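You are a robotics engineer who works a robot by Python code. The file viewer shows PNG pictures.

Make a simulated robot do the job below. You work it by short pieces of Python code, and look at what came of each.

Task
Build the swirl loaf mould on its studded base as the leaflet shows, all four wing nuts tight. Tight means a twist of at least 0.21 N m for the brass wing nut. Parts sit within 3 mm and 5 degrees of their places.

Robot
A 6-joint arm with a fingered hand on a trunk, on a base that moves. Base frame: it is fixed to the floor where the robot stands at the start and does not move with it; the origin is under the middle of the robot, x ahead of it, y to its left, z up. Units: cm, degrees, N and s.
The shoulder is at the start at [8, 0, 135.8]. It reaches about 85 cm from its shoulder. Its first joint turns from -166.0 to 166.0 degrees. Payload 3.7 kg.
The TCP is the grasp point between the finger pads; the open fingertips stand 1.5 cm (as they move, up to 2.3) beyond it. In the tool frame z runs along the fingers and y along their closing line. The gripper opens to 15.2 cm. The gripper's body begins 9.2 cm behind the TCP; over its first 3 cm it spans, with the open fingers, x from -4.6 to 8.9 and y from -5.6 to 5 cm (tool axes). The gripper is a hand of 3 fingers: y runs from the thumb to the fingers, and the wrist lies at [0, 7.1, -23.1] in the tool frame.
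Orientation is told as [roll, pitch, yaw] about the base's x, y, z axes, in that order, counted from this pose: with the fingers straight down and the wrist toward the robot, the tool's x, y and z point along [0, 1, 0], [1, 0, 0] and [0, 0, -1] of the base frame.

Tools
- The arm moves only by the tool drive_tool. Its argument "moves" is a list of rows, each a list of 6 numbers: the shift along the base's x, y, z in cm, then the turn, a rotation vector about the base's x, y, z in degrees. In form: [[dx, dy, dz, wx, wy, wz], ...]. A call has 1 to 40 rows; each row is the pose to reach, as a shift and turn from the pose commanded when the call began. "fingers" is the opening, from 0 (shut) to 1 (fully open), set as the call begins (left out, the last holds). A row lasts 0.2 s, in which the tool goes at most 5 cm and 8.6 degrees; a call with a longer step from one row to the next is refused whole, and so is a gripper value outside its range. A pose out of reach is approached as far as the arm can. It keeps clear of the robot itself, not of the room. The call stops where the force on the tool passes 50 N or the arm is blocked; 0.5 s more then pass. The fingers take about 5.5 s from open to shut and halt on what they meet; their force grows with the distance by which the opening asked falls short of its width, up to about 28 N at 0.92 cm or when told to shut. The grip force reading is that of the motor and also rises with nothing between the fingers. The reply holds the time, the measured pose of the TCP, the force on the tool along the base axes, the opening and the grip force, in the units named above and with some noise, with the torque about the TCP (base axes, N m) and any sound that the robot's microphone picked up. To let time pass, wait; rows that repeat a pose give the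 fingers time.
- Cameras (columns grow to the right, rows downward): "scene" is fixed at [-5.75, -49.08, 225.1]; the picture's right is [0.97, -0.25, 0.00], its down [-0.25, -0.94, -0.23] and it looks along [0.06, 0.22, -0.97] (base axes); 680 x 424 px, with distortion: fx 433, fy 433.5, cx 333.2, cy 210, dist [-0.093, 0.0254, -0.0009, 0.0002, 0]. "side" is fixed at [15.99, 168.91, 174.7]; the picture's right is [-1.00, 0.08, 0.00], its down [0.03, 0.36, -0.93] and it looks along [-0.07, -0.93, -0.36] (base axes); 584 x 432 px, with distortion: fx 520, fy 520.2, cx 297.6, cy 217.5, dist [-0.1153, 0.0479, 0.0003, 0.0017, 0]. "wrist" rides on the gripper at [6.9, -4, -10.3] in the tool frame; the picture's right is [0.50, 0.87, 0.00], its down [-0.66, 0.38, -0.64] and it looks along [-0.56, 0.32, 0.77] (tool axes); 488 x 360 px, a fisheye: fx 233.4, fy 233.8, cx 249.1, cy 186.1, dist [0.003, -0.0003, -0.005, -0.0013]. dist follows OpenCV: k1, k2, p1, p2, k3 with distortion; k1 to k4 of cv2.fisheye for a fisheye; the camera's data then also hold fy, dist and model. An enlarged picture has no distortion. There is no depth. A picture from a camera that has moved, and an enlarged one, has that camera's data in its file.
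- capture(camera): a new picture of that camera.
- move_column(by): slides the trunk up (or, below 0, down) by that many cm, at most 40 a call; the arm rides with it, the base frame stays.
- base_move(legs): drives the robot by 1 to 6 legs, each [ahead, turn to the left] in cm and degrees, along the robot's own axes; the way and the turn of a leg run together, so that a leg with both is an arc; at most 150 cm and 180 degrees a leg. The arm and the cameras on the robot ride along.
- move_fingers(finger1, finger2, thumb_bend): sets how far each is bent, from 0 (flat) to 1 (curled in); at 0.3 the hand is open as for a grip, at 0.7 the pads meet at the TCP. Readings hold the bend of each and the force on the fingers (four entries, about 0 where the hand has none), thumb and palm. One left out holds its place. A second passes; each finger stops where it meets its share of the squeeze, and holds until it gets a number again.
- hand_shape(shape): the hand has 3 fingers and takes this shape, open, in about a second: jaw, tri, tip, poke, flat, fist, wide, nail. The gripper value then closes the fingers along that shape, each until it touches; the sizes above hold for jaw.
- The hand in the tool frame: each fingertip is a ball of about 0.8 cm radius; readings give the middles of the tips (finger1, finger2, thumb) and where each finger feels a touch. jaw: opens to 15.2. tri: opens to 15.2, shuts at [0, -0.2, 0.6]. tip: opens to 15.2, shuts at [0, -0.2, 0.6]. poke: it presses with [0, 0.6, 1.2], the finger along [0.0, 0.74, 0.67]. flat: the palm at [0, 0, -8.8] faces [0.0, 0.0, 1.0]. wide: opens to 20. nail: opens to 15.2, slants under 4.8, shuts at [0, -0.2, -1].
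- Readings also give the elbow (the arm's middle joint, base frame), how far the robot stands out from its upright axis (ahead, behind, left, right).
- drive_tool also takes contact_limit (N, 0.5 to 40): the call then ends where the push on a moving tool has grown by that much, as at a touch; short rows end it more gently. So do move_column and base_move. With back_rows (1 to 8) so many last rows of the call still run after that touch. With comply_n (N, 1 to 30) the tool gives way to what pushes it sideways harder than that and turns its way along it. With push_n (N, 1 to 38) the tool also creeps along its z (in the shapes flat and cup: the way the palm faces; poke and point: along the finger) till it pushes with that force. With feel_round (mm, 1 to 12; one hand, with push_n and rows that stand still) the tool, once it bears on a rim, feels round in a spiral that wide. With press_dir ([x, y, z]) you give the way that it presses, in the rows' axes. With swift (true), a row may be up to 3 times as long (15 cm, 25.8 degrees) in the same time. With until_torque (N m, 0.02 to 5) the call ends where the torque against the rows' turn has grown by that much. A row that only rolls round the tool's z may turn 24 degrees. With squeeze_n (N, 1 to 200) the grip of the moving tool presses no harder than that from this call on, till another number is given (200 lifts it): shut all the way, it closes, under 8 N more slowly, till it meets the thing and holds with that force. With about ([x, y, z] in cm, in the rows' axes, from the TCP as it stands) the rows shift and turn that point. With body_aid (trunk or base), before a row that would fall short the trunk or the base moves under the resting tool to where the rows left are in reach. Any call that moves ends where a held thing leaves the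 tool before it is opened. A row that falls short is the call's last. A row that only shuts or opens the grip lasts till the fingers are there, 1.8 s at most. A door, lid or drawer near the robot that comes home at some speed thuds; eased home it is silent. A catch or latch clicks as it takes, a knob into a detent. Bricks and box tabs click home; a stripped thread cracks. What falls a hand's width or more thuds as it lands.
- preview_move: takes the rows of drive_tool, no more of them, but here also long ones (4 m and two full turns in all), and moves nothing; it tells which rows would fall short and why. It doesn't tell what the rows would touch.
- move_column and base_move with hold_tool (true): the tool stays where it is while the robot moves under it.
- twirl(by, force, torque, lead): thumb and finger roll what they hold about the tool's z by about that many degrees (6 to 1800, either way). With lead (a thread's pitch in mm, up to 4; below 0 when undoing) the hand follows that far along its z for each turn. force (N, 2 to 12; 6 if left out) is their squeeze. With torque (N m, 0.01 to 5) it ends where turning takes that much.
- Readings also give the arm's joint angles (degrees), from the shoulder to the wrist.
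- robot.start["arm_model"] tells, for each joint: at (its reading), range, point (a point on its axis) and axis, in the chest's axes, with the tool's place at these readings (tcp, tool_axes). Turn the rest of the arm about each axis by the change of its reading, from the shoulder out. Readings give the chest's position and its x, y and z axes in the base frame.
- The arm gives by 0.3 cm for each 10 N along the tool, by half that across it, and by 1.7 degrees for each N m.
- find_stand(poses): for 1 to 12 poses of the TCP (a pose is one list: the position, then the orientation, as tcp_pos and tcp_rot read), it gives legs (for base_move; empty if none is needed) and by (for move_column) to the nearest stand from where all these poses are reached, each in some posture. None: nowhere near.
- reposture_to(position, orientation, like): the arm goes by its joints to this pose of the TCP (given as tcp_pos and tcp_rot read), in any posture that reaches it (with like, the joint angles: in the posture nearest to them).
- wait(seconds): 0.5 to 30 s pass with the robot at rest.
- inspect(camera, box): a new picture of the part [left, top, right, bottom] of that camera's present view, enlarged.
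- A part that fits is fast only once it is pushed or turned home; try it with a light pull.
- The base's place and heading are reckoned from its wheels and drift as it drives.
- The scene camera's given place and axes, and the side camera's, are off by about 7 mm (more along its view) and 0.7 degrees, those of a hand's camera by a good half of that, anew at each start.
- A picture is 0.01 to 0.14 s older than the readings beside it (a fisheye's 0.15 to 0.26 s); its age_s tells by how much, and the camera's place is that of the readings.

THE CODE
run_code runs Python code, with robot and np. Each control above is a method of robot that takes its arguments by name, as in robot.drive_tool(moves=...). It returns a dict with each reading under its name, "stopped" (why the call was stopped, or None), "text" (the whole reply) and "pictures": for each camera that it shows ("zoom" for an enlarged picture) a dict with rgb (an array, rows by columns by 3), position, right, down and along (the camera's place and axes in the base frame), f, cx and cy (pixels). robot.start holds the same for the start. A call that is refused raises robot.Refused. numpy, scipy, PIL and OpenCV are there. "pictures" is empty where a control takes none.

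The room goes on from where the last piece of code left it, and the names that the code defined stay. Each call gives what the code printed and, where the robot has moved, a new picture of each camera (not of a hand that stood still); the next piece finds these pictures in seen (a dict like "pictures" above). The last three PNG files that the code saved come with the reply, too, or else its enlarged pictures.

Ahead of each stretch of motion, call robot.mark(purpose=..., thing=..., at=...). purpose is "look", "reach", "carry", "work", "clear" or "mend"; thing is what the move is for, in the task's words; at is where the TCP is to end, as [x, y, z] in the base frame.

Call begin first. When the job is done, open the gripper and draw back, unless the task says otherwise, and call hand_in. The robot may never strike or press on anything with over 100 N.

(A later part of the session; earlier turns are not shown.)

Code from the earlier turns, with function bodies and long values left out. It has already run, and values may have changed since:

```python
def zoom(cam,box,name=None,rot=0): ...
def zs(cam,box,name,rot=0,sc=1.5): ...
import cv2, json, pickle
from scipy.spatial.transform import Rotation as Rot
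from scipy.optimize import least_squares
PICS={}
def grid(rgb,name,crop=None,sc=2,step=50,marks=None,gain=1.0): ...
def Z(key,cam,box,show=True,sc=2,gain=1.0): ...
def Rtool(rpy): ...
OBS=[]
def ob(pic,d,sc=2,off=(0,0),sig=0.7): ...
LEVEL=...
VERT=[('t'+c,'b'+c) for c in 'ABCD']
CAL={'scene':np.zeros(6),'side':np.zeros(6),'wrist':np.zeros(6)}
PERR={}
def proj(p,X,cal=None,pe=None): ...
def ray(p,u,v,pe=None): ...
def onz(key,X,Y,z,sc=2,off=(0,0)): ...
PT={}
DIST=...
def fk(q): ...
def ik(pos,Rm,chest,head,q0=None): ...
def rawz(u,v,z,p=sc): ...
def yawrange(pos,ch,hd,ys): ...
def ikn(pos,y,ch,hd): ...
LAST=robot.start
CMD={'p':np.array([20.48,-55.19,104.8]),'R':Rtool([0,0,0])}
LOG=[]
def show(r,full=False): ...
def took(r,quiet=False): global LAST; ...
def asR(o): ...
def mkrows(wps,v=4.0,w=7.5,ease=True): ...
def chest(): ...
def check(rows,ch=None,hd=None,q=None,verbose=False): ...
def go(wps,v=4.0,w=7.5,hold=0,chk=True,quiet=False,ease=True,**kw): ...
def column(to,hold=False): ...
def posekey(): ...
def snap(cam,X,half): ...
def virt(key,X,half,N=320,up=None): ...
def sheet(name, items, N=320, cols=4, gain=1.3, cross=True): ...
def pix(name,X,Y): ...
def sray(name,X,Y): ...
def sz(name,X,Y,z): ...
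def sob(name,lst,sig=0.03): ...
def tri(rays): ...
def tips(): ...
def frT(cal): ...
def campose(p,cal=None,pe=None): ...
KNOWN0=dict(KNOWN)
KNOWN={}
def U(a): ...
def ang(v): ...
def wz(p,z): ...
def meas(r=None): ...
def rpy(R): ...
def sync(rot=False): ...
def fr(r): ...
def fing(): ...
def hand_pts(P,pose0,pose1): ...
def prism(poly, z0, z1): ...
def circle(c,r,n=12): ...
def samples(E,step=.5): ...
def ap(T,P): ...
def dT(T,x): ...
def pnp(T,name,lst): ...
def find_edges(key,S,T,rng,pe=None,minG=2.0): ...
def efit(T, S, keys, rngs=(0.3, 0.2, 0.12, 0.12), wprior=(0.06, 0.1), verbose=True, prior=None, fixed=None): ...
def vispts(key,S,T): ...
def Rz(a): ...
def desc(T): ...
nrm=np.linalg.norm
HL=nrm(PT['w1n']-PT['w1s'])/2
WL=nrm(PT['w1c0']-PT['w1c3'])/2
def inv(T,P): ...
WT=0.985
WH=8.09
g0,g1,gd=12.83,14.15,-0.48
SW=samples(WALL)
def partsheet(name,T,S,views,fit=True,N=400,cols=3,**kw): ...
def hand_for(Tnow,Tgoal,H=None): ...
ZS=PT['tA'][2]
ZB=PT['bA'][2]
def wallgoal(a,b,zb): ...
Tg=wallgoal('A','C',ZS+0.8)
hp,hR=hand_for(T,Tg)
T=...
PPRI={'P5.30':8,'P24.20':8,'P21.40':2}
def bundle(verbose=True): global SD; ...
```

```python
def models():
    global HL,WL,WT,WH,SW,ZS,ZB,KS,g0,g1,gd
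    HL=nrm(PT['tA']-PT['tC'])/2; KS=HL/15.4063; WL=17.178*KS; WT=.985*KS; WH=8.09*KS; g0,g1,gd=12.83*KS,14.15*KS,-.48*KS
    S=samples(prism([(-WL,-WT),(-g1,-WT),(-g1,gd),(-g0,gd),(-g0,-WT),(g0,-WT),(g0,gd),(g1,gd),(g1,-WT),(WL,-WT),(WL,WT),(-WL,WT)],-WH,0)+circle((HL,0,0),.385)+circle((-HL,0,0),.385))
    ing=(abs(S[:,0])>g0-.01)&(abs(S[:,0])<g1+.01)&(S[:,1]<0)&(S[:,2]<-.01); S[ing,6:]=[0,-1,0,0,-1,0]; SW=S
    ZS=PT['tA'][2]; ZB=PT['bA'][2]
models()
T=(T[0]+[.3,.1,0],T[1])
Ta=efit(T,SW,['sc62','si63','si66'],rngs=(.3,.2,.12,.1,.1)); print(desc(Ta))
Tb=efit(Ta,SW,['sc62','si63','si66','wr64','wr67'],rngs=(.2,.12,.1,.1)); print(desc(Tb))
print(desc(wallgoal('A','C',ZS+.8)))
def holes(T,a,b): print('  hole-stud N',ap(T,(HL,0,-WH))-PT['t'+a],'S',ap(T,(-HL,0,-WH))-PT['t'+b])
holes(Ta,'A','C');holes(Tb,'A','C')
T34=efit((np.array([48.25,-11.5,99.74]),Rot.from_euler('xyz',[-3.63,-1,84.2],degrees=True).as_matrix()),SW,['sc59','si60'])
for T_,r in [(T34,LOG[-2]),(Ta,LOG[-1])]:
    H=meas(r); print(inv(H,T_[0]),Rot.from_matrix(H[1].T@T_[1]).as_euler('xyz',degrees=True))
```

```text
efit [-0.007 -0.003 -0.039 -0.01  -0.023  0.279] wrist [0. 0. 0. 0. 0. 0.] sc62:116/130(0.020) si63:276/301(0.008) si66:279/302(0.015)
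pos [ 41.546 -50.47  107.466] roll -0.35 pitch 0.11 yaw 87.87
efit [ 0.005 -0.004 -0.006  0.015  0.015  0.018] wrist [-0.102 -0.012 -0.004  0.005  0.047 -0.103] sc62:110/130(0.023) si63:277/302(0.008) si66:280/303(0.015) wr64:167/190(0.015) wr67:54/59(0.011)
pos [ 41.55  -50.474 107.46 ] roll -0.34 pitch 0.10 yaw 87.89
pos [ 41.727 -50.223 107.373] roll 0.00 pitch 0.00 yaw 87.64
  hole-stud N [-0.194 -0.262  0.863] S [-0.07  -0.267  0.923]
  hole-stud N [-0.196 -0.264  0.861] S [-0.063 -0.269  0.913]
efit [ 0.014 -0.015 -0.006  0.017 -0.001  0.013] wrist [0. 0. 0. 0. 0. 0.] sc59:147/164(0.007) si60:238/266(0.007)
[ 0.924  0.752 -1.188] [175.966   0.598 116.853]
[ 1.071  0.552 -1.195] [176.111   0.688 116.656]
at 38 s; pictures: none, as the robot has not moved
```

```python
def autoob(key,name,T,S,m,rad,sig=.5):
    S2=S[nrm(S[:,:3]-np.array(m),axis=1)<rad]
    T2=efit(T,S2,[key],rngs=(.12,.1,.1),prior=[.3,.3,.3,.01,.01,.01],verbose=False,wprior=(.001,.001))
    uv=proj(PICS[key],ap(T2,m)); PT.setdefault(name,ap(T,m))
    OBS[:]=[o for o in OBS if not(o[0]==key and o[1]==name)]; OBS.append((key,name,uv[0],uv[1],sig))
    print(key,name,uv-proj(PICS[key],ap(T,m)))
HANDFIX=[]
H34=meas(LOG[-2]);H38=meas(LOG[-1])
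for nm,m,ks in [('hs',(-HL,0,0),(['sc59'],['sc62','si66'])),('hn',(HL,0,0),(['si60'],['si63'])),('cs',(-WL,WT,-WH),(['sc59'],['sc62'])),('cn',(WL,WT,-WH),([],['si63']))]:
    for k in ks[0]: autoob(k,nm+'34',T34,SW,m,2.5)
    if ks[0]:
        for k in ks[1]: autoob(k,nm+'38',Ta,SW,m,2.5)
        HANDFIX.append((nm+'34',H34,nm+'38',H38))
import inspect as _i
def bundle(verbose=True):
    names=sorted({o[1] for o in OBS}); idx={n:i for i,n in enumerate(names)}
    cams=['scene','side','wrist','fr']
    pri={'scene':[.5,.5,.9,.5,.5,.5],'side':[.5,.5,.9,.5,.5,.5],'wrist':[.35,.35,.7,.4,.4,.4],'fr':[2,2,.03,.03,.03,2]}
    pics=sorted({o[0] for o in OBS}); wp=sorted({PICS[k].get('pose',k) for k in pics if PICS[k]['cam']=='wrist'})
    grp={}
    for o in OBS: grp.setdefault(PICS[o[0]].get('pose',PICS[o[0]]['cam']),[]).append(o)
    arr={g:(PICS[v[0][0]],np.array([idx[o[1]] for o in v]),np.array([[(o[2]-PICS[o[0]]['cx'])/PICS[o[0]]['f'],(o[3]-PICS[o[0]]['cy'])/PICS[o[0]]['f']] for o in v]),np.array([o[4]/PICS[o[0]]['f'] for o in v])) for g,v in grp.items()}
    x0=np.concatenate([CAL[c] for c in cams]+[PERR.get(k,np.zeros(6)) for k in wp]+[PT[n] for n in names])
    n0=24+6*len(wp)
    def un(x): return {c:x[6*i:6*i+6] for i,c in enumerate(cams)},{k:x[24+6*i:30+6*i] for i,k in enumerate(wp)},x[n0:].reshape(-1,3)
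    def res(x):
        cal,pe,P=un(x); r=[]
        for g,(p,i,uv,s) in arr.items():
            o,R=campose(p,cal,pe.get(g)); q=(P[i]-o)@R; r.append(((q[:,:2]/q[:,2:]-uv)/s[:,None]).ravel())
        for c in cams: r.append(cal[c]/pri[c])
        for k in wp: r.append(pe[k]/np.array([.05,.05,.05,.07,.07,.07])/PPRI.get(k,1))
        for g in LEVEL:
            z=np.array([P[idx[n],2] for n in g if n in idx]); r.append((z-z.mean())/.015)
        for a,b in VERT:
            if a in idx and b in idx: r.append((P[idx[a],:2]-P[idx[b],:2])/.01)
        A,t=frT(cal)
        for n,v in KNOWN0.items(): r.append((P[idx[n]]-A@v-t)/.1)
        for a,Ha,b,Hb in HANDFIX: r.append((inv(Ha,P[idx[a]])-inv(Hb,P[idx[b]]))/.1)
        for a,b,c,d in DIST: r.append([(np.linalg.norm(P[idx[a]]-P[idx[b]])-np.linalg.norm(P[idx[c]]-P[idx[d]]))/.01])
        return np.concatenate(r)
    s=least_squares(res,x0,loss='soft_l1',f_scale=2)
    cal,pe,P=un(s.x); CAL.update({k:v.copy() for k,v in cal.items()}); PERR.update(pe)
    for n in names: PT[n]=P[idx[n]].copy()
    sd=np.sqrt(np.diag(np.linalg.pinv(s.jac.T@s.jac)))
    global SD; SD={n:sd[n0+3*idx[n]:n0+3*idx[n]+3] for n in names}
    if verbose:
        print('cost',s.cost,len(s.fun)-len(x0),'AC',nrm(PT['tA']-PT['tC'])); 
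        for i,c in enumerate(cams): print(c,CAL[c],sd[6*i:6*i+6])
        for k in wp: print(k,pe[k])
        for o in OBS:
            e=proj(PICS[o[0]],PT[o[1]],None,PERR.get(PICS[o[0]].get('pose',o[0])))-o[2:4]
            if np.linalg.norm(e)>2.2*o[4]: print('  res',o[0],o[1],e,round(o[4],1))
bundle(); models()
Ta=efit(Ta,SW,['sc62','si63','si66'],rngs=(.3,.2,.12,.1,.1)); print(desc(Ta)); holes(Ta,'A','C')
def studpts(c): return np.array([wz(PT['t'+c],z) for z in np.linspace(ZB,ZS,12)])
sheet('h9',[('',k,PT['t'+c]+[0,0,.5],3,np.vstack([vispts(k,SW,Ta),studpts(c)])) for k,c in [('sc62','C'),('si63','A'),('si66','C')]],N=500,cols=3,cross=False)
```

```text
sc59 hs34 [0.196 0.104]
sc62 hs38 [-0.71  -0.305]
si66 hs38 [-0.381  0.099]
si60 hn34 [-0.196  0.08 ]
si63 hn38 [-0.129  0.444]
sc59 cs34 [ 0.024 -0.259]
sc62 cs38 [-0.048  0.141]
cost 39.89798353907639 264 AC 30.642088870585305
scene [ 0.361 -0.036  0.174  0.068 -0.223 -0.23 ] [0.181 0.191 0.232 0.068 0.08  0.101]
side [ 0.251 -0.335 -0.895 -0.244 -0.069 -0.143] [0.396 0.198 0.431 0.043 0.095 0.065]
wrist [ 0.353  0.033 -0.818 -0.167 -0.142 -0.004] [0.104 0.115 0.126 0.083 0.095 0.082]
fr [-0.196  0.197  0.013 -0.     0.006 -0.205] [0.16  0.17  0.03  0.028 0.03  0.11 ]
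P0 [ 0.002  0.009  0.039 -0.012 -0.012 -0.009]
P21.40 [ 0.115  0.015 -0.023 -0.01  -0.073 -0.02 ]
P24.20 [-0.058 -0.276  0.194 -0.145  0.059  0.036]
P34.10 [-0.007 -0.044  0.016 -0.031 -0.002 -0.02 ]
P38.40 [-0.018  0.045 -0.058  0.019  0.021  0.038]
P5.30 [-0.106 -0.182  0.287  0.005  0.117 -0.544]
efit [ 0.005  0.031 -0.003 -0.001 -0.019  0.033] wrist [0. 0. 0. 0. 0. 0.] sc62:127/130(0.011) si63:273/302(0.008) si66:279/303(0.014)
pos [ 41.55  -50.439 107.463] roll -0.37 pitch 0.11 yaw 87.90
  hole-stud N [-0.197 -0.259  0.855] S [-0.069 -0.264  0.915]
at 38 s; pictures: h9.png
```

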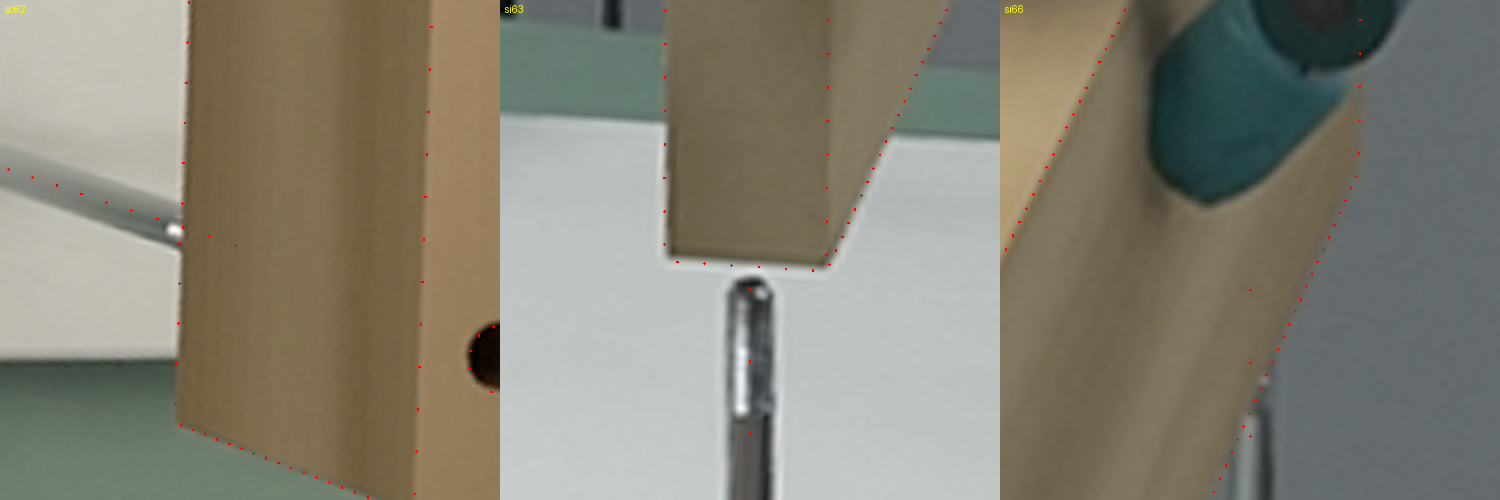

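```python
Tg=wallgoal('A','C',ZS+0.25); hp,hR=hand_for(Ta,Tg)
go([(hp,hR)],v=.4,w=1,hold=3)
T=partsheet('h7',Tg,SW,[('scene',(-13,0,-5),6),('side',(14,0,-5),6),('side',(-14,0,-5),6)],rngs=(.4,.3,.2,.12,.1)); holes(T,'A','C')
```

```text
j3 min 106 j5 min -90 j6 -163..-162 elbow z min 116
t 39.5 pos [ 42.81 -50.42 105.48] rot [  3.9  -1.4 114.5] F [-0.7 -0.1 -2.9] T [ 0.   -0.06  0.03] w 2.67 ff 15.6 [16.  11.   0.   0.   5.1  0.1]  
    mean force: [0.22, -0.18, -3.64]
    touch: [[1.8, 1.13, 0.7], [-0.37, 0.66, 0.73], [0.5, -0.84, 0.09]]
    joints allow a turn about the tool's z of: [60.0, -10.0]
  dev [-0.038 -0.12  -0.076] [0.367 0.091 0.33 ]
efit [-0.069 -0.062  0.007  0.012  0.046  0.248] wrist [0. 0. 0. 0. 0. 0.] sc76:128/130(0.014) si77:278/306(0.008) si78:282/307(0.012)
pos [ 41.665 -50.257 106.834] roll 0.05 pitch -0.01 yaw 87.91
  hole-stud N [-0.142 -0.057  0.26 ] S [-0.009 -0.062  0.253]
at 40 s; pictures: scene, wrist, side, h7.png
```

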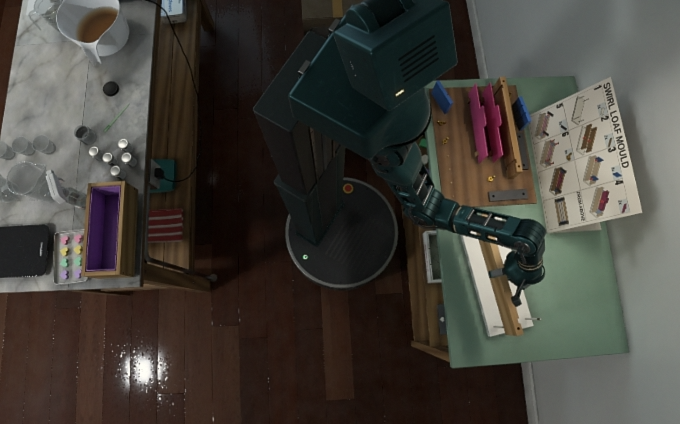

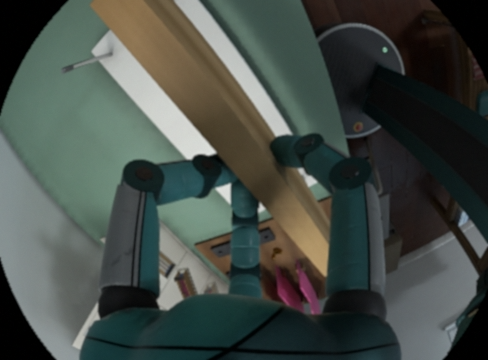

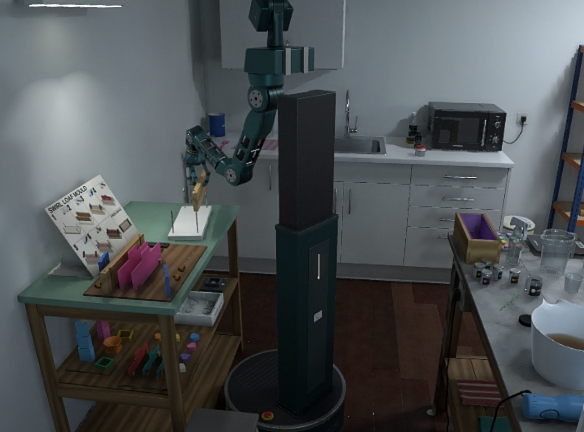

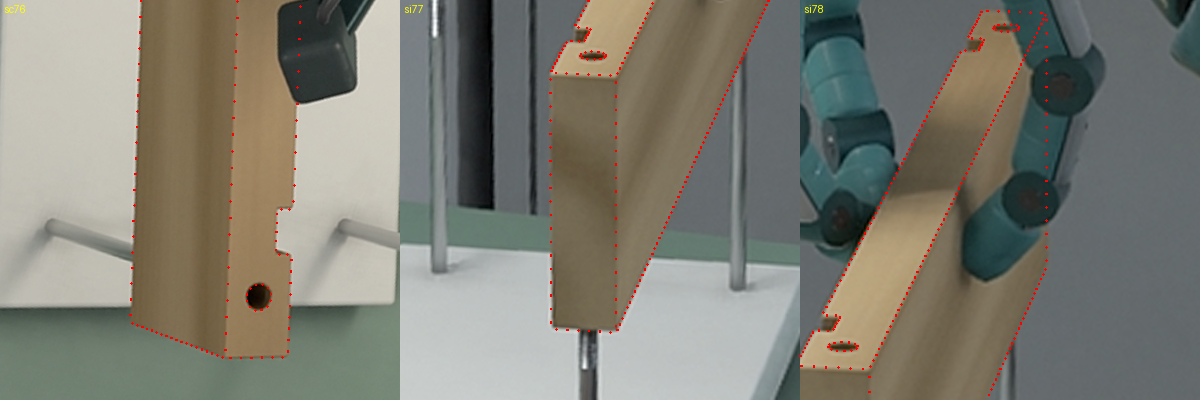

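```python
Tg=wallgoal('A','C',ZS+0.1); hp,hR=hand_for(T,Tg)
go([(hp,hR),(hp-[0,0,1.6],hR)],v=.3,w=.3,hold=2,contact_limit=3)
Tg=wallgoal('A','C',ZS+0.1+LAST['tcp_pos'][2]-hp[2])
T=partsheet('h7',Tg,SW,[('scene',(-13,0,-5),6),('side',(14,0,-5),6),('side',(-14,0,-5),6)],rngs=(.4,.3,.2,.12,.1)); holes(T,'A','C')
```

```text
j3 min 104 j5 min -90 j6 -162..-161 elbow z min 116
t 41.7 pos [ 42.88 -50.25 103.74] rot [  4.   -1.3 114.1] F [ 0.5  0.6 -3.6] T [-0.03 -0.05  0.  ] w 2.67 ff 16.0 [16.1 11.   0.   0.   5.1  0. ]  
    mean force: [-0.04, 0.29, -3.77]
    touch: [[1.83, 1.17, 0.74], [-0.33, 0.73, 0.66], [0.47, -0.84, 0.08]]
    joints allow a turn about the tool's z of: [70.0, -10.0]
  dev [-0.038 -0.006 -0.06 ] [0.247 0.186 0.181]
efit [ 0.028  0.043  0.055  0.054  0.005 -0.238] wrist [0. 0. 0. 0. 0. 0.] sc79:128/129(0.009) si80:278/308(0.007) si81:283/305(0.008)
pos [ 41.763 -50.152 105.072] roll 0.01 pitch -0.05 yaw 87.42
  hole-stud N [ 0.091  0.048 -1.491] S [-0.036  0.054 -1.52 ]
at 42 s; pictures: scene, wrist, side, h7.png
```

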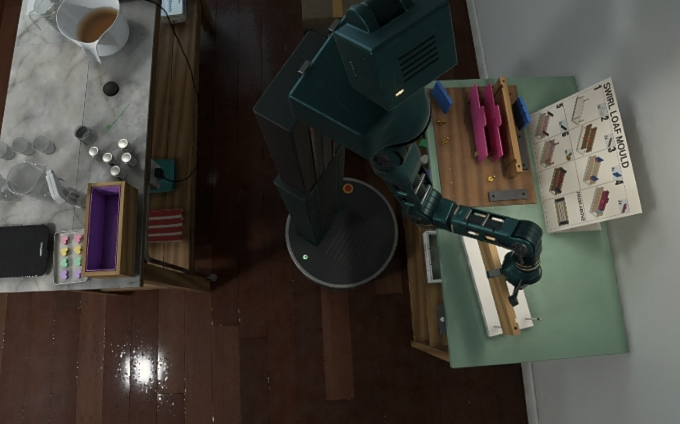

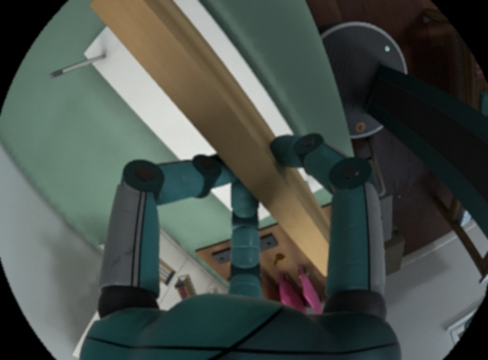

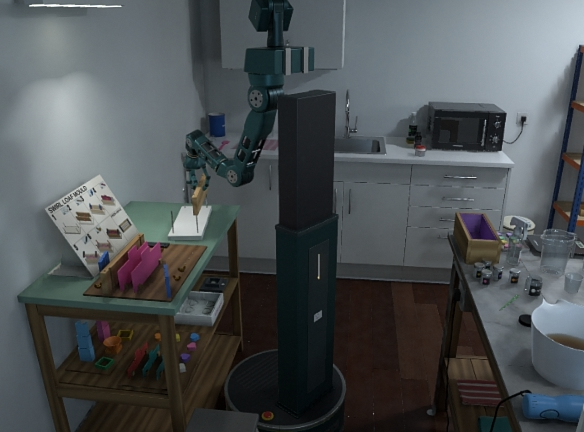

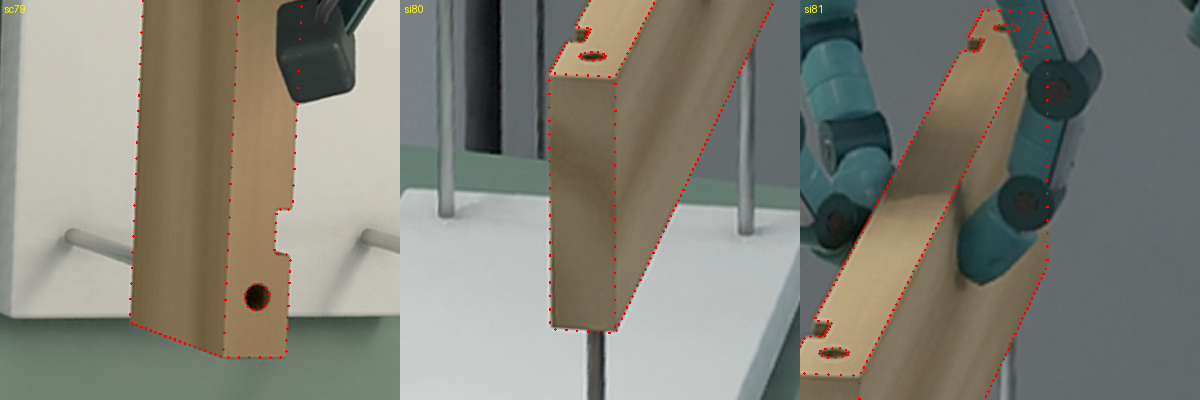

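```python
Tg=wallgoal('A','C',ZB-0.15); hp,hR=hand_for(T,Tg)
go([(hp+[0,0,.8],hR)],v=1.0,w=1,contact_limit=6)
if not LAST['stopped']: go([(hp,hR)],v=.25,w=1,hold=2,contact_limit=5)
Tg=wallgoal('A','C',ZB-.15+LAST['tcp_pos'][2]-hp[2])
T=partsheet('h7',Tg,SW,[('scene',(-13,0,-5),6),('side',(14,0,-5),6),('side',(-14,0,-5),6)],rngs=(.4,.3,.2,.12,.1)); holes(T,'A','C'); print(ZS-ZB)
```

```text
j3 min 91 j5 min -86 j6 -160..-156 elbow z min 115
t 45.4 pos [ 42.71 -50.33  95.85] rot [  3.8  -1.3 114.1] F [ 0.1  0.1 -4.1] T [ 0.03 -0.06  0.03] w 2.67 ff 15.9 [16.1 10.9  0.1  0.   5.3  0.1]  
    touch: [[1.74, 1.14, 0.72], [-0.22, 0.71, 0.62], [0.49, -0.8, 0.07]]
    joints allow a turn about the tool's z of: [90.0, -10.0]
  dev [-0.181 -0.046  0.079] [ 0.383  0.008 -0.061]
  j3 min 89 j5 min -71 j6 -155..-155 elbow z min 115
t 46.8 pos [ 42.75 -50.33  95.11] rot [  3.8  -1.2 114. ] F [ 0.6 -0.4 -1. ] T [ 0.03 -0.03  0.02] w 2.68 ff 15.8 [16.4 12.7  0.1  0.   5.4  0. ]  
    mean force: [0.85, 0.17, -0.77]
    touch: [[1.74, 1.13, 0.67], [-0.31, 0.67, 0.63], [0.51, -0.71, 0.17]]
    joints allow a turn about the tool's z of: [100.0, -10.0]
  dev [-0.141 -0.046  0.139] [ 0.292 -0.033 -0.161]
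efit [-0.096 -0.088 -0.001 -0.029 -0.084 -0.052] wrist [0. 0. 0. 0. 0. 0.] sc82:129/137(0.010) si83:265/303(0.014) si84:266/306(0.012)
pos [ 41.638 -50.283  96.381] roll -0.09 pitch 0.03 yaw 87.61
  hole-stud N [ -0.071  -0.093 -10.203] S [ -0.098  -0.091 -10.19 ]
10.184075907241592
at 47 s; pictures: scene, wrist, side, h7.png
```

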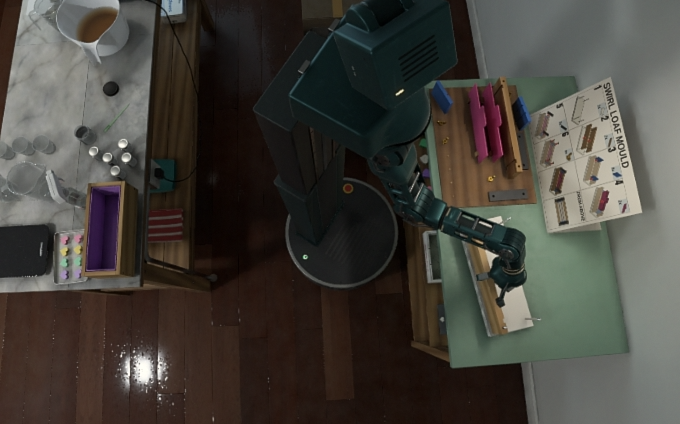

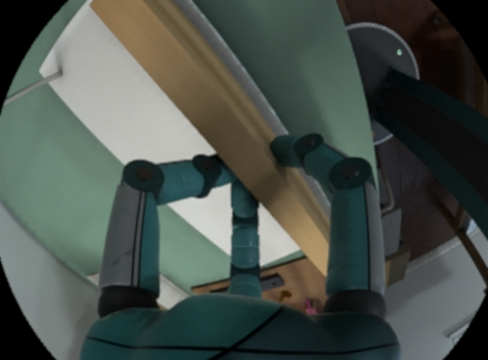

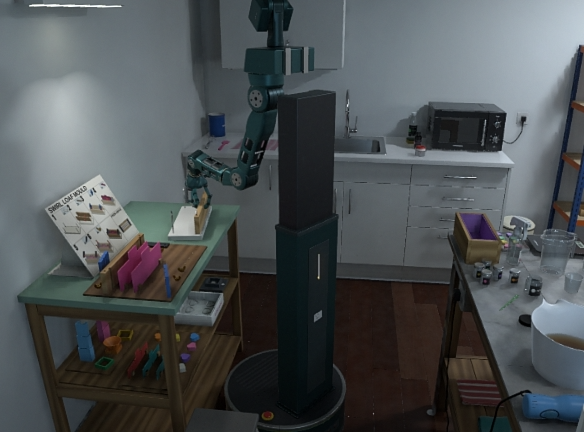

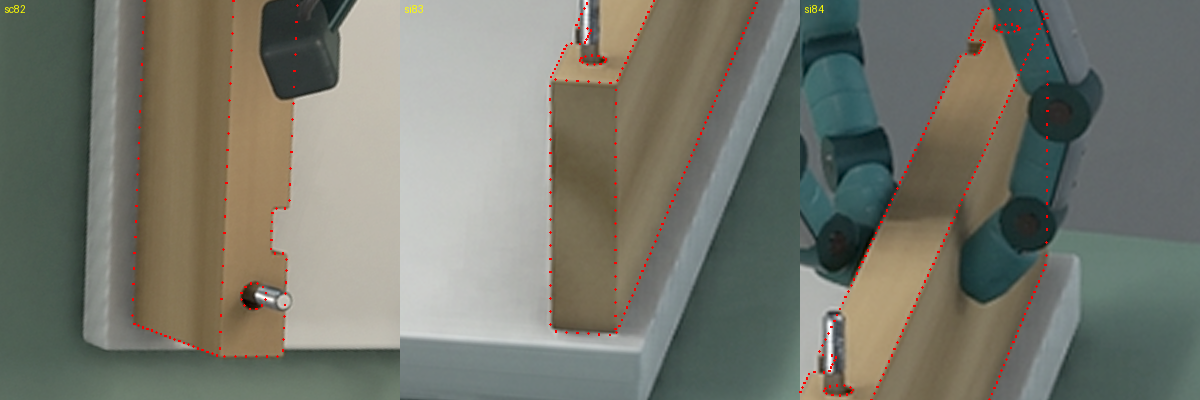

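```python
TW1=T
H=meas()
sheet('h9',[('','side',H[0]+[0,0,2],7),('','scene',H[0]+[0,0,2],7)],N=700,cols=2,gain=1.6)
TW2_0=((PT['w2n']+PT['w2s'])/2,Rz(ang(PT['w2n']-PT['w2s'])))
print(desc(TW2_0)); print(inv(TW2_0,[PT[k] for k in ['p2n','p2s','e2c0','e2c3','n4']]))
tabn=tri([ray(PICS['s1'],827/2,433/2),ray(PICS['d1'],621/2,335/2)]); tabs=tri([ray(PICS['s1'],863/2,666/2),ray(PICS['d1'],718/2,233/2)]); print(tabn,tabs,inv(TW2_0,[tabn[0],tabs[0]]))
```

```text
pos [66.296 -4.504 94.623] roll 0.00 pitch 0.00 yaw 78.95
[[ 15.18    4.601  -0.206]
 [-11.028   4.743  -0.206]
 [  9.191  -4.246  -0.019]
 [  0.097  -5.99   -0.022]
 [ 13.391  -4.432  -7.071]]
(array([62.849,  2.021, 94.448]), [0.028, 0.028]) (array([61.398, -5.038, 94.496]), [0.023, 0.023]) [[ 5.744  4.635 -0.175]
 [-1.462  4.705 -0.127]]
at 47 s; pictures: h9.png
```

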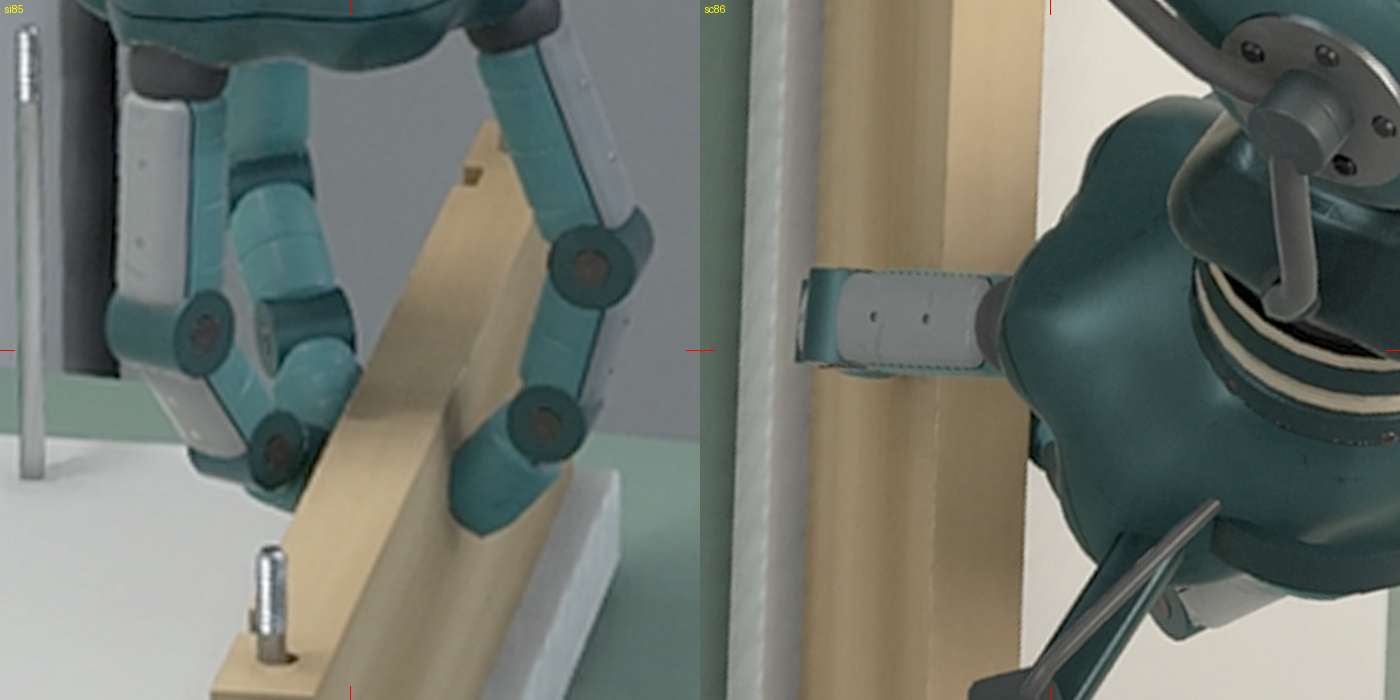

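```python
FD=[np.array([.866,.5,0]),np.array([-.866,.5,0]),np.array([0,-1.,0])]
def fingerpts(rs,zt=.6,da=48):
    out=[]
    for d,r in zip(FD,rs):
        t=np.array([r,zt]); j2=t+2.1*np.array([np.sin(np.radians(da)),-np.cos(np.radians(da))]); b=np.array([3.9,-8.9])
        L=min(nrm(b-j2),8.59); e=(b-j2)/nrm(b-j2); a=(L*L+3.5**2-5.1**2)/(2*L); n=np.array([-e[1],e[0]]); n*=np.sign(n[0]); j1=j2+a*e+np.sqrt(3.5**2-a*a)*n
        s=np.cross([0,0,1],d); P=[]
        def add(q,w): P.append(q[0]*d+[0,0,q[1]]+w*s)
        for c,R_ in ((j2,.8),(j1,.87)):
            for th in np.linspace(0,2*np.pi,16,endpoint=False):
                for w in (-.93,0,.93): add(c+R_*np.array([np.cos(th),np.sin(th)]),w)
        for A,B in ((t,j2),(j2,j1),(j1,b)):
            e=(B-A)/nrm(B-A); n=np.array([-e[1],e[0]])
            for u in np.linspace(0,1,14):
                for k,w in ((.8,0),(.75,.6),(.45,.9),(.75,-.6),(.45,-.9)):
                    for sg in (1,-1): add(A+(B-A)*u+sg*k*n,w)
        for th in np.linspace(0,2*np.pi,16,endpoint=False):
            for R_,w in ((.8,0),(.62,.6),(.62,-.6)): add(t+R_*np.array([np.cos(th),np.sin(th)]),w)
        out.append(np.array(P))
    return out
def boxd(P,T,lo,hi):
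    q=inv(T,P); d=np.maximum(np.array(lo)-q,q-np.array(hi)); return (nrm(np.maximum(d,0),axis=1)+np.minimum(d.max(1),0)).min()
def frame2(a,b): return ((PT[a]+PT[b])/2,Rz(ang(PT[a]-PT[b])))
def blueT(i):
    c=[PT['e%dc%d'%(i,j)] for j in range(4)]; return (np.mean(c,0),Rz(ang(c[0]+c[1]-c[2]-c[3])))
def clear(H,rs,boxes,**kw):
    F=[ap(H,f) for f in fingerpts(rs,**kw)]
    return {k:[round(float(boxd(f,*b)),2) for f in F] for k,b in boxes.items()}
TP2=frame2('p2n','p2s'); TP1=frame2('p1n','p1s')
BX={'pink':(TP2,(-13.1,-.15,-7.8),(13.1,.15,0)),'tab':(TP2,(-3.6,-.15,0),(3.6,.15,2.6)),'blue':(blueT(2),(-4.65,-.6,-8),(4.65,.6,0)),'wall':(TW2_0,(-17,-WT,-8),(17,WT,0))}
def grip2(lean,depth,off,dx=0):
    a=ang(TW2_0[1][:,0]); R=Rot.from_rotvec(U(a)*np.radians(lean)).as_matrix()@Rtool([0,0,a+30])
    c=ap(TW2_0,(dx,0,-depth)); return c-R@(FD[0]*off+[0,0,.6]),R
c_,h_=chest()
for lean in (6,9,12):
  for depth in (2.0,2.5):
    H=grip2(lean,depth,.62); print(lean,depth,H[0],clear(H,[2.6]*3,BX))
  print([ (h,ik(H[0]+[0,0,dz],H[1],wz(c_,h),h_,np.array([-60,40,0,60,-40,-90,-100.]))[0][[3,5]].round().tolist()) for h in (138,143,147.5) for dz in (0,11)])
print(onz('s1',861,406,97.0),tri([ray(PICS['s1'],880/2,500/2),ray(PICS['d1'],655/2,205/2)]))
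```

```text
6 2.0 [66.963 -4.635 93.155] {'pink': [0.32, 5.54, 5.57], 'tab': [-0.15, 5.76, 5.85], 'blue': [7.03, 0.99, 3.7], 'wall': [0.19, 0.04, 0.04]}
6 2.5 [66.963 -4.635 92.655] {'pink': [0.17, 5.54, 5.57], 'tab': [-0.15, 5.91, 6.0], 'blue': [7.03, 0.82, 3.7], 'wall': [0.19, 0.04, 0.04]}
[(138, [13.0, -83.0]), (138, [41.0, -105.0]), (143, [13.0, -76.0]), (143, [29.0, -96.0]), (147.5, [13.0, -70.0]), (147.5, [13.0, -84.0])]
9 2.0 [66.989 -4.64  93.119] {'pink': [0.47, 5.55, 5.58], 'tab': [-0.07, 5.78, 5.87], 'blue': [7.02, 0.8, 3.65], 'wall': [0.19, 0.05, 0.05]}
9 2.5 [66.989 -4.64  92.619] {'pink': [0.36, 5.55, 5.58], 'tab': [-0.15, 5.94, 6.03], 'blue': [7.02, 0.6, 3.65], 'wall': [0.19, 0.05, 0.05]}
[(138, [13.0, -83.0]), (138, [30.0, -102.0]), (143, [13.0, -77.0]), (143, [13.0, -90.0]), (147.5, [13.0, -71.0]), (147.5, [13.0, -85.0])]
12 2.0 [67.014 -4.644 93.081] {'pink': [0.6, 5.56, 5.58], 'tab': [0.15, 5.8, 5.9], 'blue': [7.0, 0.59, 3.61], 'wall': [0.17, 0.06, 0.06]}
12 2.5 [67.014 -4.644 92.581] {'pink': [0.52, 5.56, 5.58], 'tab': [0.06, 5.97, 6.06], 'blue': [7.0, 0.38, 3.61], 'wall': [0.17, 0.06, 0.06]}
[(138, [13.0, -83.0]), (138, [13.0, -96.0]), (143, [13.0, -77.0]), (143, [13.0, -90.0]), (147.5, [13.0, -71.0]), (147.5, [13.0, -85.0])]
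[62.732  1.593 97.   ] (array([62.199, -1.34 , 97.202]), [0.019, 0.019])
at 47 s; pictures: none, as the robot has not moved
```

```python
BX['tab']=(TP2,(-3.6,-.15,0),(3.6,.15,2.7))
def grip2(lean,pit,depth,off,dx=0,T=None):
    T=T or TW2_0
    a=ang(T[1][:,0]); R=Rot.from_rotvec(U(a)*np.radians(lean)).as_matrix()@Rot.from_rotvec(U(a-90)*np.radians(pit)).as_matrix()@Rtool([0,0,a+30])
    c=ap(T,(dx,0,-depth)); return c-R@(FD[0]*off+[0,0,.6]),R
def ikh(H,h,dz=0,q0=(-60,40,0,60,-40,-90,-100.)):
    q,e,pts=ik(H[0]+[0,0,dz],H[1],wz(c_,h),h_,np.array(q0)); return ('%d/%d/%d'%tuple(q[[3,5,6]])) if e<.05 else 'x'
for lean,pit in [(6,20),(6,26),(9,12),(9,20),(12,10),(12,16),(14,16)]:
    H=grip2(lean,pit,2.2,.68,-.3); print(lean,pit,H[0],clear(H,[2.65]*3,BX))
    print('   pick',[(h,ikh(H,h),ikh(H,h,12)) for h in (126,131,136,141)])
    Hp=grip2(lean,pit,2.2,.68,-.3,wallgoal('B','D',ZB))
    print('   place',[(h,ikh(Hp,h,0,(0,30,0,80,-25,-90,-140)),ikh(Hp,h,12,(0,30,0,80,-25,-90,-140))) for h in (126,131,136,141)])
```

```text
6 20 [66.921 -5.141 92.913] {'pink': [0.21, 5.71, 5.56], 'tab': [-0.13, 5.79, 6.27], 'blue': [7.07, 1.17, 3.86], 'wall': [0.18, 0.21, 0.03]}
   pick [(126, '64/-109/-102', 'x'), (131, '59/-102/-99', 'x'), (136, '52/-93/-96', '66/-112/-103'), (141, '39/-82/-92', '62/-105/-100')]
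   place [(126, '74/-104/-157', 'x'), (131, '70/-96/-157', '75/-113/-158'), (136, '64/-88/-156', '74/-107/-158'), (141, '56/-78/-156', '72/-100/-157')]
6 26 [66.907 -5.197 92.888] {'pink': [0.18, 5.74, 5.53], 'tab': [-0.13, 5.78, 6.34], 'blue': [7.07, 1.24, 3.81], 'wall': [0.18, 0.23, 0.01]}
   pick [(126, '68/-109/-100', 'x'), (131, '64/-102/-98', 'x'), (136, '56/-93/-96', '70/-112/-101'), (141, '45/-82/-94', '66/-105/-99')]
   place [(126, '67/-104/-156', 'x'), (131, '63/-96/-156', '69/-112/-156'), (136, '56/-87/-157', '68/-106/-156'), (141, '46/-77/-157', '65/-99/-156')]
9 12 [66.964 -5.068 92.896] {'pink': [0.42, 5.72, 5.58], 'tab': [-0.12, 5.87, 6.18], 'blue': [7.06, 0.99, 3.91], 'wall': [0.18, 0.21, 0.05]}
   pick [(126, '51/-108/-102', 'x'), (131, '45/-101/-98', 'x'), (136, '33/-90/-93', '53/-111/-104'), (141, 'x', '48/-104/-100')]
   place [(126, '77/-103/-160', 'x'), (131, '74/-96/-158', '79/-112/-162'), (136, '68/-88/-156', '78/-106/-160'), (141, '60/-79/-154', '75/-99/-159')]
9 20 [66.945 -5.146 92.874] {'pink': [0.38, 5.77, 5.53], 'tab': [-0.07, 5.85, 6.26], 'blue': [7.06, 1.06, 3.92], 'wall': [0.18, 0.26, -0.0]}
   pick [(126, '59/-109/-101', 'x'), (131, '54/-102/-99', 'x'), (136, '45/-92/-96', '60/-112/-102'), (141, '27/-78/-91', '56/-105/-100')]
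   place [(126, '70/-104/-158', 'x'), (131, '66/-97/-157', '72/-113/-159'), (136, '60/-88/-156', '71/-107/-158'), (141, '50/-78/-155', '68/-100/-157')]
12 10 [66.992 -5.052 92.86 ] {'pink': [0.56, 5.72, 5.58], 'tab': [0.13, 5.92, 6.17], 'blue': [7.05, 0.73, 3.91], 'wall': [0.16, 0.22, 0.05]}
   pick [(126, '41/-106/-101', 'x'), (131, '32/-97/-97', 'x'), (136, 'x', '43/-109/-103'), (141, 'x', '37/-101/-99')]
   place [(126, '75/-103/-161', 'x'), (131, '72/-96/-159', '77/-112/-163'), (136, '66/-88/-156', '76/-106/-162'), (141, '58/-78/-154', '73/-99/-160')]
12 16 [66.977 -5.112 92.846] {'pink': [0.53, 5.77, 5.52], 'tab': [0.08, 5.91, 6.22], 'blue': [7.05, 0.86, 3.95], 'wall': [0.16, 0.27, -0.0]}
   pick [(126, '49/-108/-102', 'x'), (131, '42/-100/-98', 'x'), (136, '28/-88/-94', '50/-111/-103'), (141, 'x', '45/-103/-100')]
   place [(126, '70/-104/-159', 'x'), (131, '66/-97/-158', '72/-112/-161'), (136, '60/-88/-156', '71/-107/-160'), (141, '50/-78/-154', '68/-100/-158')]
14 16 [66.991 -5.114 92.818] {'pink': [0.59, 5.77, 5.5], 'tab': [0.27, 5.95, 6.21], 'blue': [7.04, 0.72, 3.97], 'wall': [0.14, 0.27, -0.02]}
   pick [(126, '43/-107/-101', 'x'), (131, '35/-98/-98', 'x'), (136, 'x', '45/-110/-102'), (141, 'x', '39/-102/-99')]
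   place [(126, '67/-104/-159', 'x'), (131, '63/-96/-158', '69/-112/-161'), (136, '56/-88/-156', '68/-106/-160'), (141, '46/-78/-154', '65/-100/-158')]
at 47 s; pictures: none, as the robot has not moved
```

```python
sync(True)
robot.mark(purpose='clear',thing='first side wall',at=(CMD['p']+[0,0,6]).tolist())
go([(CMD['p'],None)],fingers=fr(3.2),hold=1); fing()
G2=grip2(14,16,2.3,.68,0.0)
p0=CMD['p'].copy()
go([(p0+[0,0,5],None)],v=2.5)
robot.mark(purpose='reach',thing='second side wall',at=G2[0].tolist())
go([(p0+[6,7,11],None),(G2[0]+[0,0,16.7],G2[1])],fingers=fr(2.72))
column(147.5-12.6)
took(robot.wait(seconds=.5)); fing(); print(LAST['joint angles'])
H=meas(); print(H[0]-G2[0],Rot.from_matrix(H[1]@G2[1].T).as_rotvec(degrees=True))
sheet('h8',[(n,'wrist',PT[n],2.5) for n in ['p2s','p1s','p2n','p1n','e2c2','e2c3','r2a','r2b','n3','n2','w2n','e1c2']])
```

```text
j3 min 90 j5 min -70 j6 -155..-155 elbow z min 115
t 48.0 pos [ 42.7  -50.3   94.98] rot [  3.9  -1.3 114.1] F [ 0.4  0.1 -0.7] T [-0.01 -0.01 -0.01] w 4.91 ff 0.0 [0.1 0.  0.1 0.  0.  0. ]  
    mean force: [0.23, -0.41, 0.66]
    joints allow a turn about the tool's z of: [100.0, -10.0]
  dev [-0.031  0.087 -0.131] [0.055 0.109 0.101]
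  r [3.357 3.301 3.32 ] z [0.65 0.64 0.64] [0.57, 0.57, 0.57]
  j3 min 94 j5 min -80 j6 -159..-157 elbow z min 115
t 48.9 pos [ 42.53 -50.33  99.73] rot [  3.9  -1.2 114.1] F [-0.6 -0.1  1.7] T [-0.03 -0.01 -0.02] w 4.81 ff 0.2 [0.  0.1 0.1 0.1 0.  0.1]  
    joints allow a turn about the tool's z of: [80.0, -10.0]
  dev [-0.201  0.057 -0.381] [-0.036  0.068  0.101]
  synced
  j3 min 34 j5 min -108 j6 -157..-98 elbow z min 116
t 52.3 pos [ 67.45  -4.95 109.69] rot [  4.7 -20.6 106.3] F [ 0.7 -0.4  0.8] T [-0.01 -0.03  0.05] w 3.83 ff 0.1 [0.1 0.1 0.  0.  0.  0. ]  
    joints allow a turn about the tool's z of: [0.0, -80.0]
  dev [ 0.401 -0.13   0.272] [-0.058  0.037  0.194]
  synced
t 54.6 pos [67.45 -4.96 97.12] rot [  4.6 -20.7 106.3] F [-0.4  0.2 -0.1] T [0.   0.02 0.  ] w 3.83 ff 0.1 [0. 0. 0. 0. 0. 0.]  
  chest [7.05, -12.87, 134.97] dev [0.021 0.035 0.061]
t 55.1 pos [67.38 -4.9  97.02] rot [  4.7 -20.7 106.3] F [ 0.  -0.4 -0.1] T [0.01 0.03 0.02] w 3.83 ff 0.1 [0.  0.  0.  0.  0.  0.1]  
    mean force: [-0.12, -0.12, 0.01]
  r [2.678 2.776 2.681] z [0.63 0.65 0.56] [0.6, 0.6, 0.6]
[-58.5, 63.4, 0.0, 30.4, -19.6, -96.0, -97.7]
[ 0.349 -0.06   4.316] [0.062 0.088 0.169]
at 55 s; pictures: scene, wrist, side, h8.png
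```

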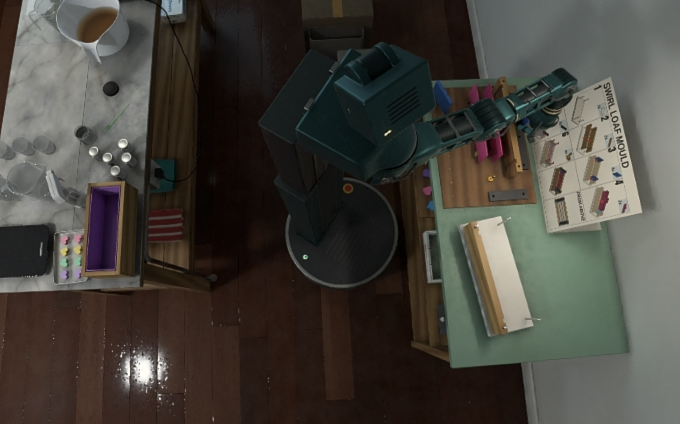

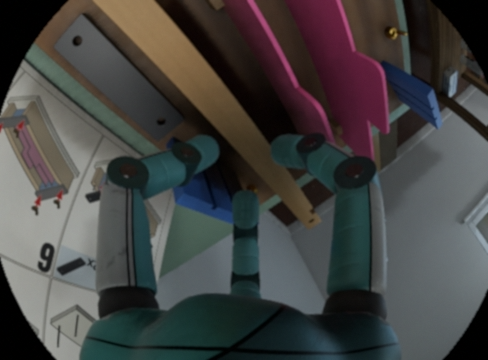

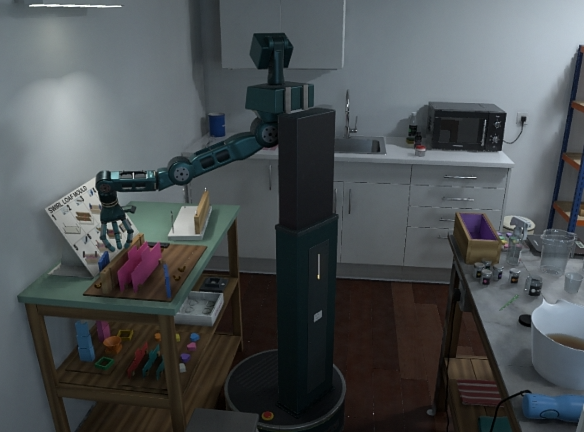

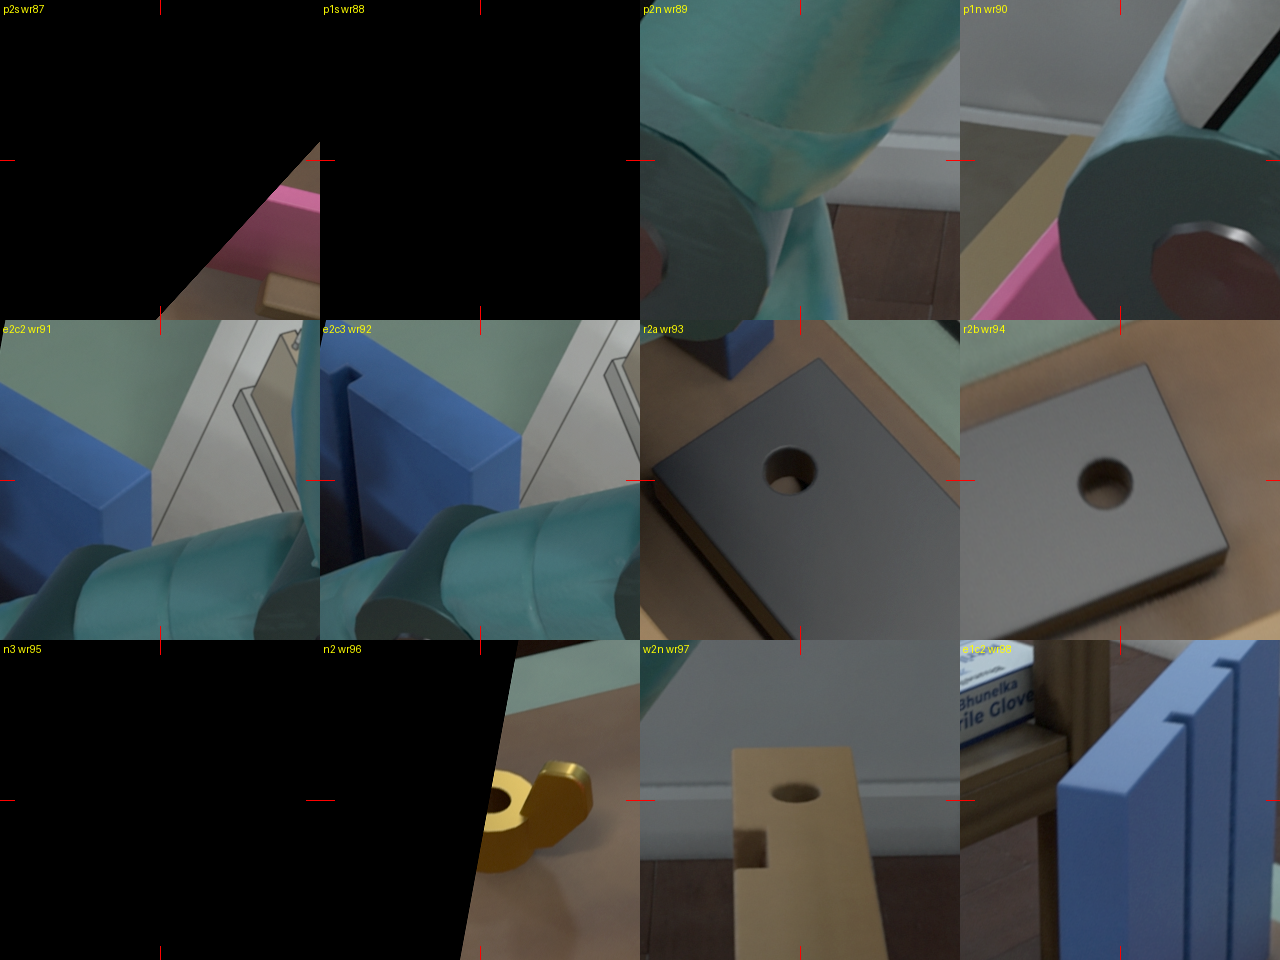

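```python
sob('h8',[('e2c2',151,470),('e2c3',471,472),('r2a',790,470.5),('r2b',1105,483),('w2n',795,792.5),('w2c0',731,748),('w2c1',851,745),('e1c2',1126,795),('e1c3',1057,784)])
bundle(); models()
def go(wps,v=4.0,w=7.5,hold=0,chk=True,quiet=False,ease=True,**kw):
    rows=mkrows(wps,v,w,ease)
    if chk and abs(rows).max()>.01 and not check(rows): raise RuntimeError('path out of reach')
    rows=np.vstack([rows]+[rows[-1]]*hold)
    r=took(robot.drive_tool(moves=rows.round(4).tolist(),**kw),quiet)
    CMD['p']=CMD['p']+rows[-1][:3]; CMD['R']=Rot.from_rotvec(np.radians(rows[-1][3:])).as_matrix()@CMD['R']
    p,R=meas(); dev=p-CMD['p']; da=np.degrees(Rot.from_matrix(R@CMD['R'].T).as_rotvec())
    if not quiet: print('  dev',dev,da)
    if r['stopped'] or nrm(dev)>.9 or 'push_n' in kw or 'comply_n' in kw: sync(nrm(da)>.8); print('  synced')
    return r
seenp={}
for k,p in PICS.items():
    if p['cam']=='wrist' and 'tcp' in p:
        campose(p); t,R=p['tcp']; seenp[p['pose']]=np.r_[R.T@(p['position']-t),Rot.from_matrix(R.T@p['_R']).as_rotvec(degrees=True)]
A=np.array(list(seenp.values())); print(A.mean(0),A.std(0),len(A))
CIT=(A.mean(0)[:3],Rot.from_rotvec(np.radians(A.mean(0)[3:])).as_matrix())
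def handcam(key):
    p=PICS[key]; o,R=campose(p,None,PERR.get(p['pose'])); c=CAL['wrist']
    Rn=R@cv2.Rodrigues(np.radians(c[3:]))[0].T; on=o-Rn@c[:3]; Rt=Rn@CIT[1].T
    return on-Rt@CIT[0],Rt
TW2_0=frame2('w2n','w2s'); TP2=frame2('p2n','p2s'); TP1=frame2('p1n','p1s')
BX={'pink':(TP2,(-13.1,-.15,-7.8),(13.1,.15,0)),'tab':(TP2,(-3.6,-.15,0),(3.6,.15,2.7)),'blue':(blueT(2),(-4.65,-.6,-8),(4.65,.6,0)),'wall':(TW2_0,(-17,-WT,-8),(17,WT,0))}
G2=grip2(14,16,2.3,.68,0.0); H=handcam('wr97'); print(H[0]-G2[0],meas()[0]-G2[0])
Tt=partsheet('h7',TW2_0,SW,[('wrist',(0,0,0),5),('side',(0,0,1),7)],fit=False,N=600)
F=np.vstack([ap(H,f) for f in fingerpts([2.72]*3)])
sheet('h9',[('','side',H[0]+[0,0,1],7,F[::3])],N=800,cols=1,gain=1.6,cross=False)
```

```text
cost 44.492553793617674 282 AC 30.689620282793268
scene [ 0.304 -0.059 -0.088  0.084 -0.224 -0.228] [0.174 0.189 0.194 0.067 0.076 0.099]
side [ 0.273 -0.372 -1.267 -0.243 -0.062 -0.132] [0.387 0.19  0.367 0.042 0.093 0.065]
wrist [ 0.325  0.079 -0.906 -0.156 -0.13   0.   ] [0.097 0.107 0.12  0.074 0.083 0.073]
fr [-0.207  0.174  0.019 -0.002  0.008 -0.152] [0.153 0.17  0.03  0.028 0.03  0.104]
P0 [ 0.007  0.01   0.038 -0.014 -0.012 -0.009]
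P21.40 [ 0.125  0.027 -0.013 -0.005 -0.094  0.018]
P24.20 [-0.07  -0.2    0.196 -0.137  0.044  0.08 ]
P34.10 [-0.004  0.001  0.01  -0.003 -0.002  0.001]
P38.40 [-0.016  0.053 -0.047  0.024  0.01   0.07 ]
P5.30 [-0.109 -0.143  0.289  0.011  0.091 -0.555]
P55.10 [-0.007 -0.059 -0.019 -0.043  0.036 -0.043]
[  6.813  -4.018 -10.291 -36.279 -20.951  57.454] [0.074 0.111 0.081 0.075 0.14  0.068] 8
[ 0.373 -0.221  4.295] [ 0.332 -0.137  4.241]
pos [66.312 -4.429 94.698] roll 0.00 pitch 0.00 yaw 79.01
at 55 s; pictures: h7.png, h9.png
```

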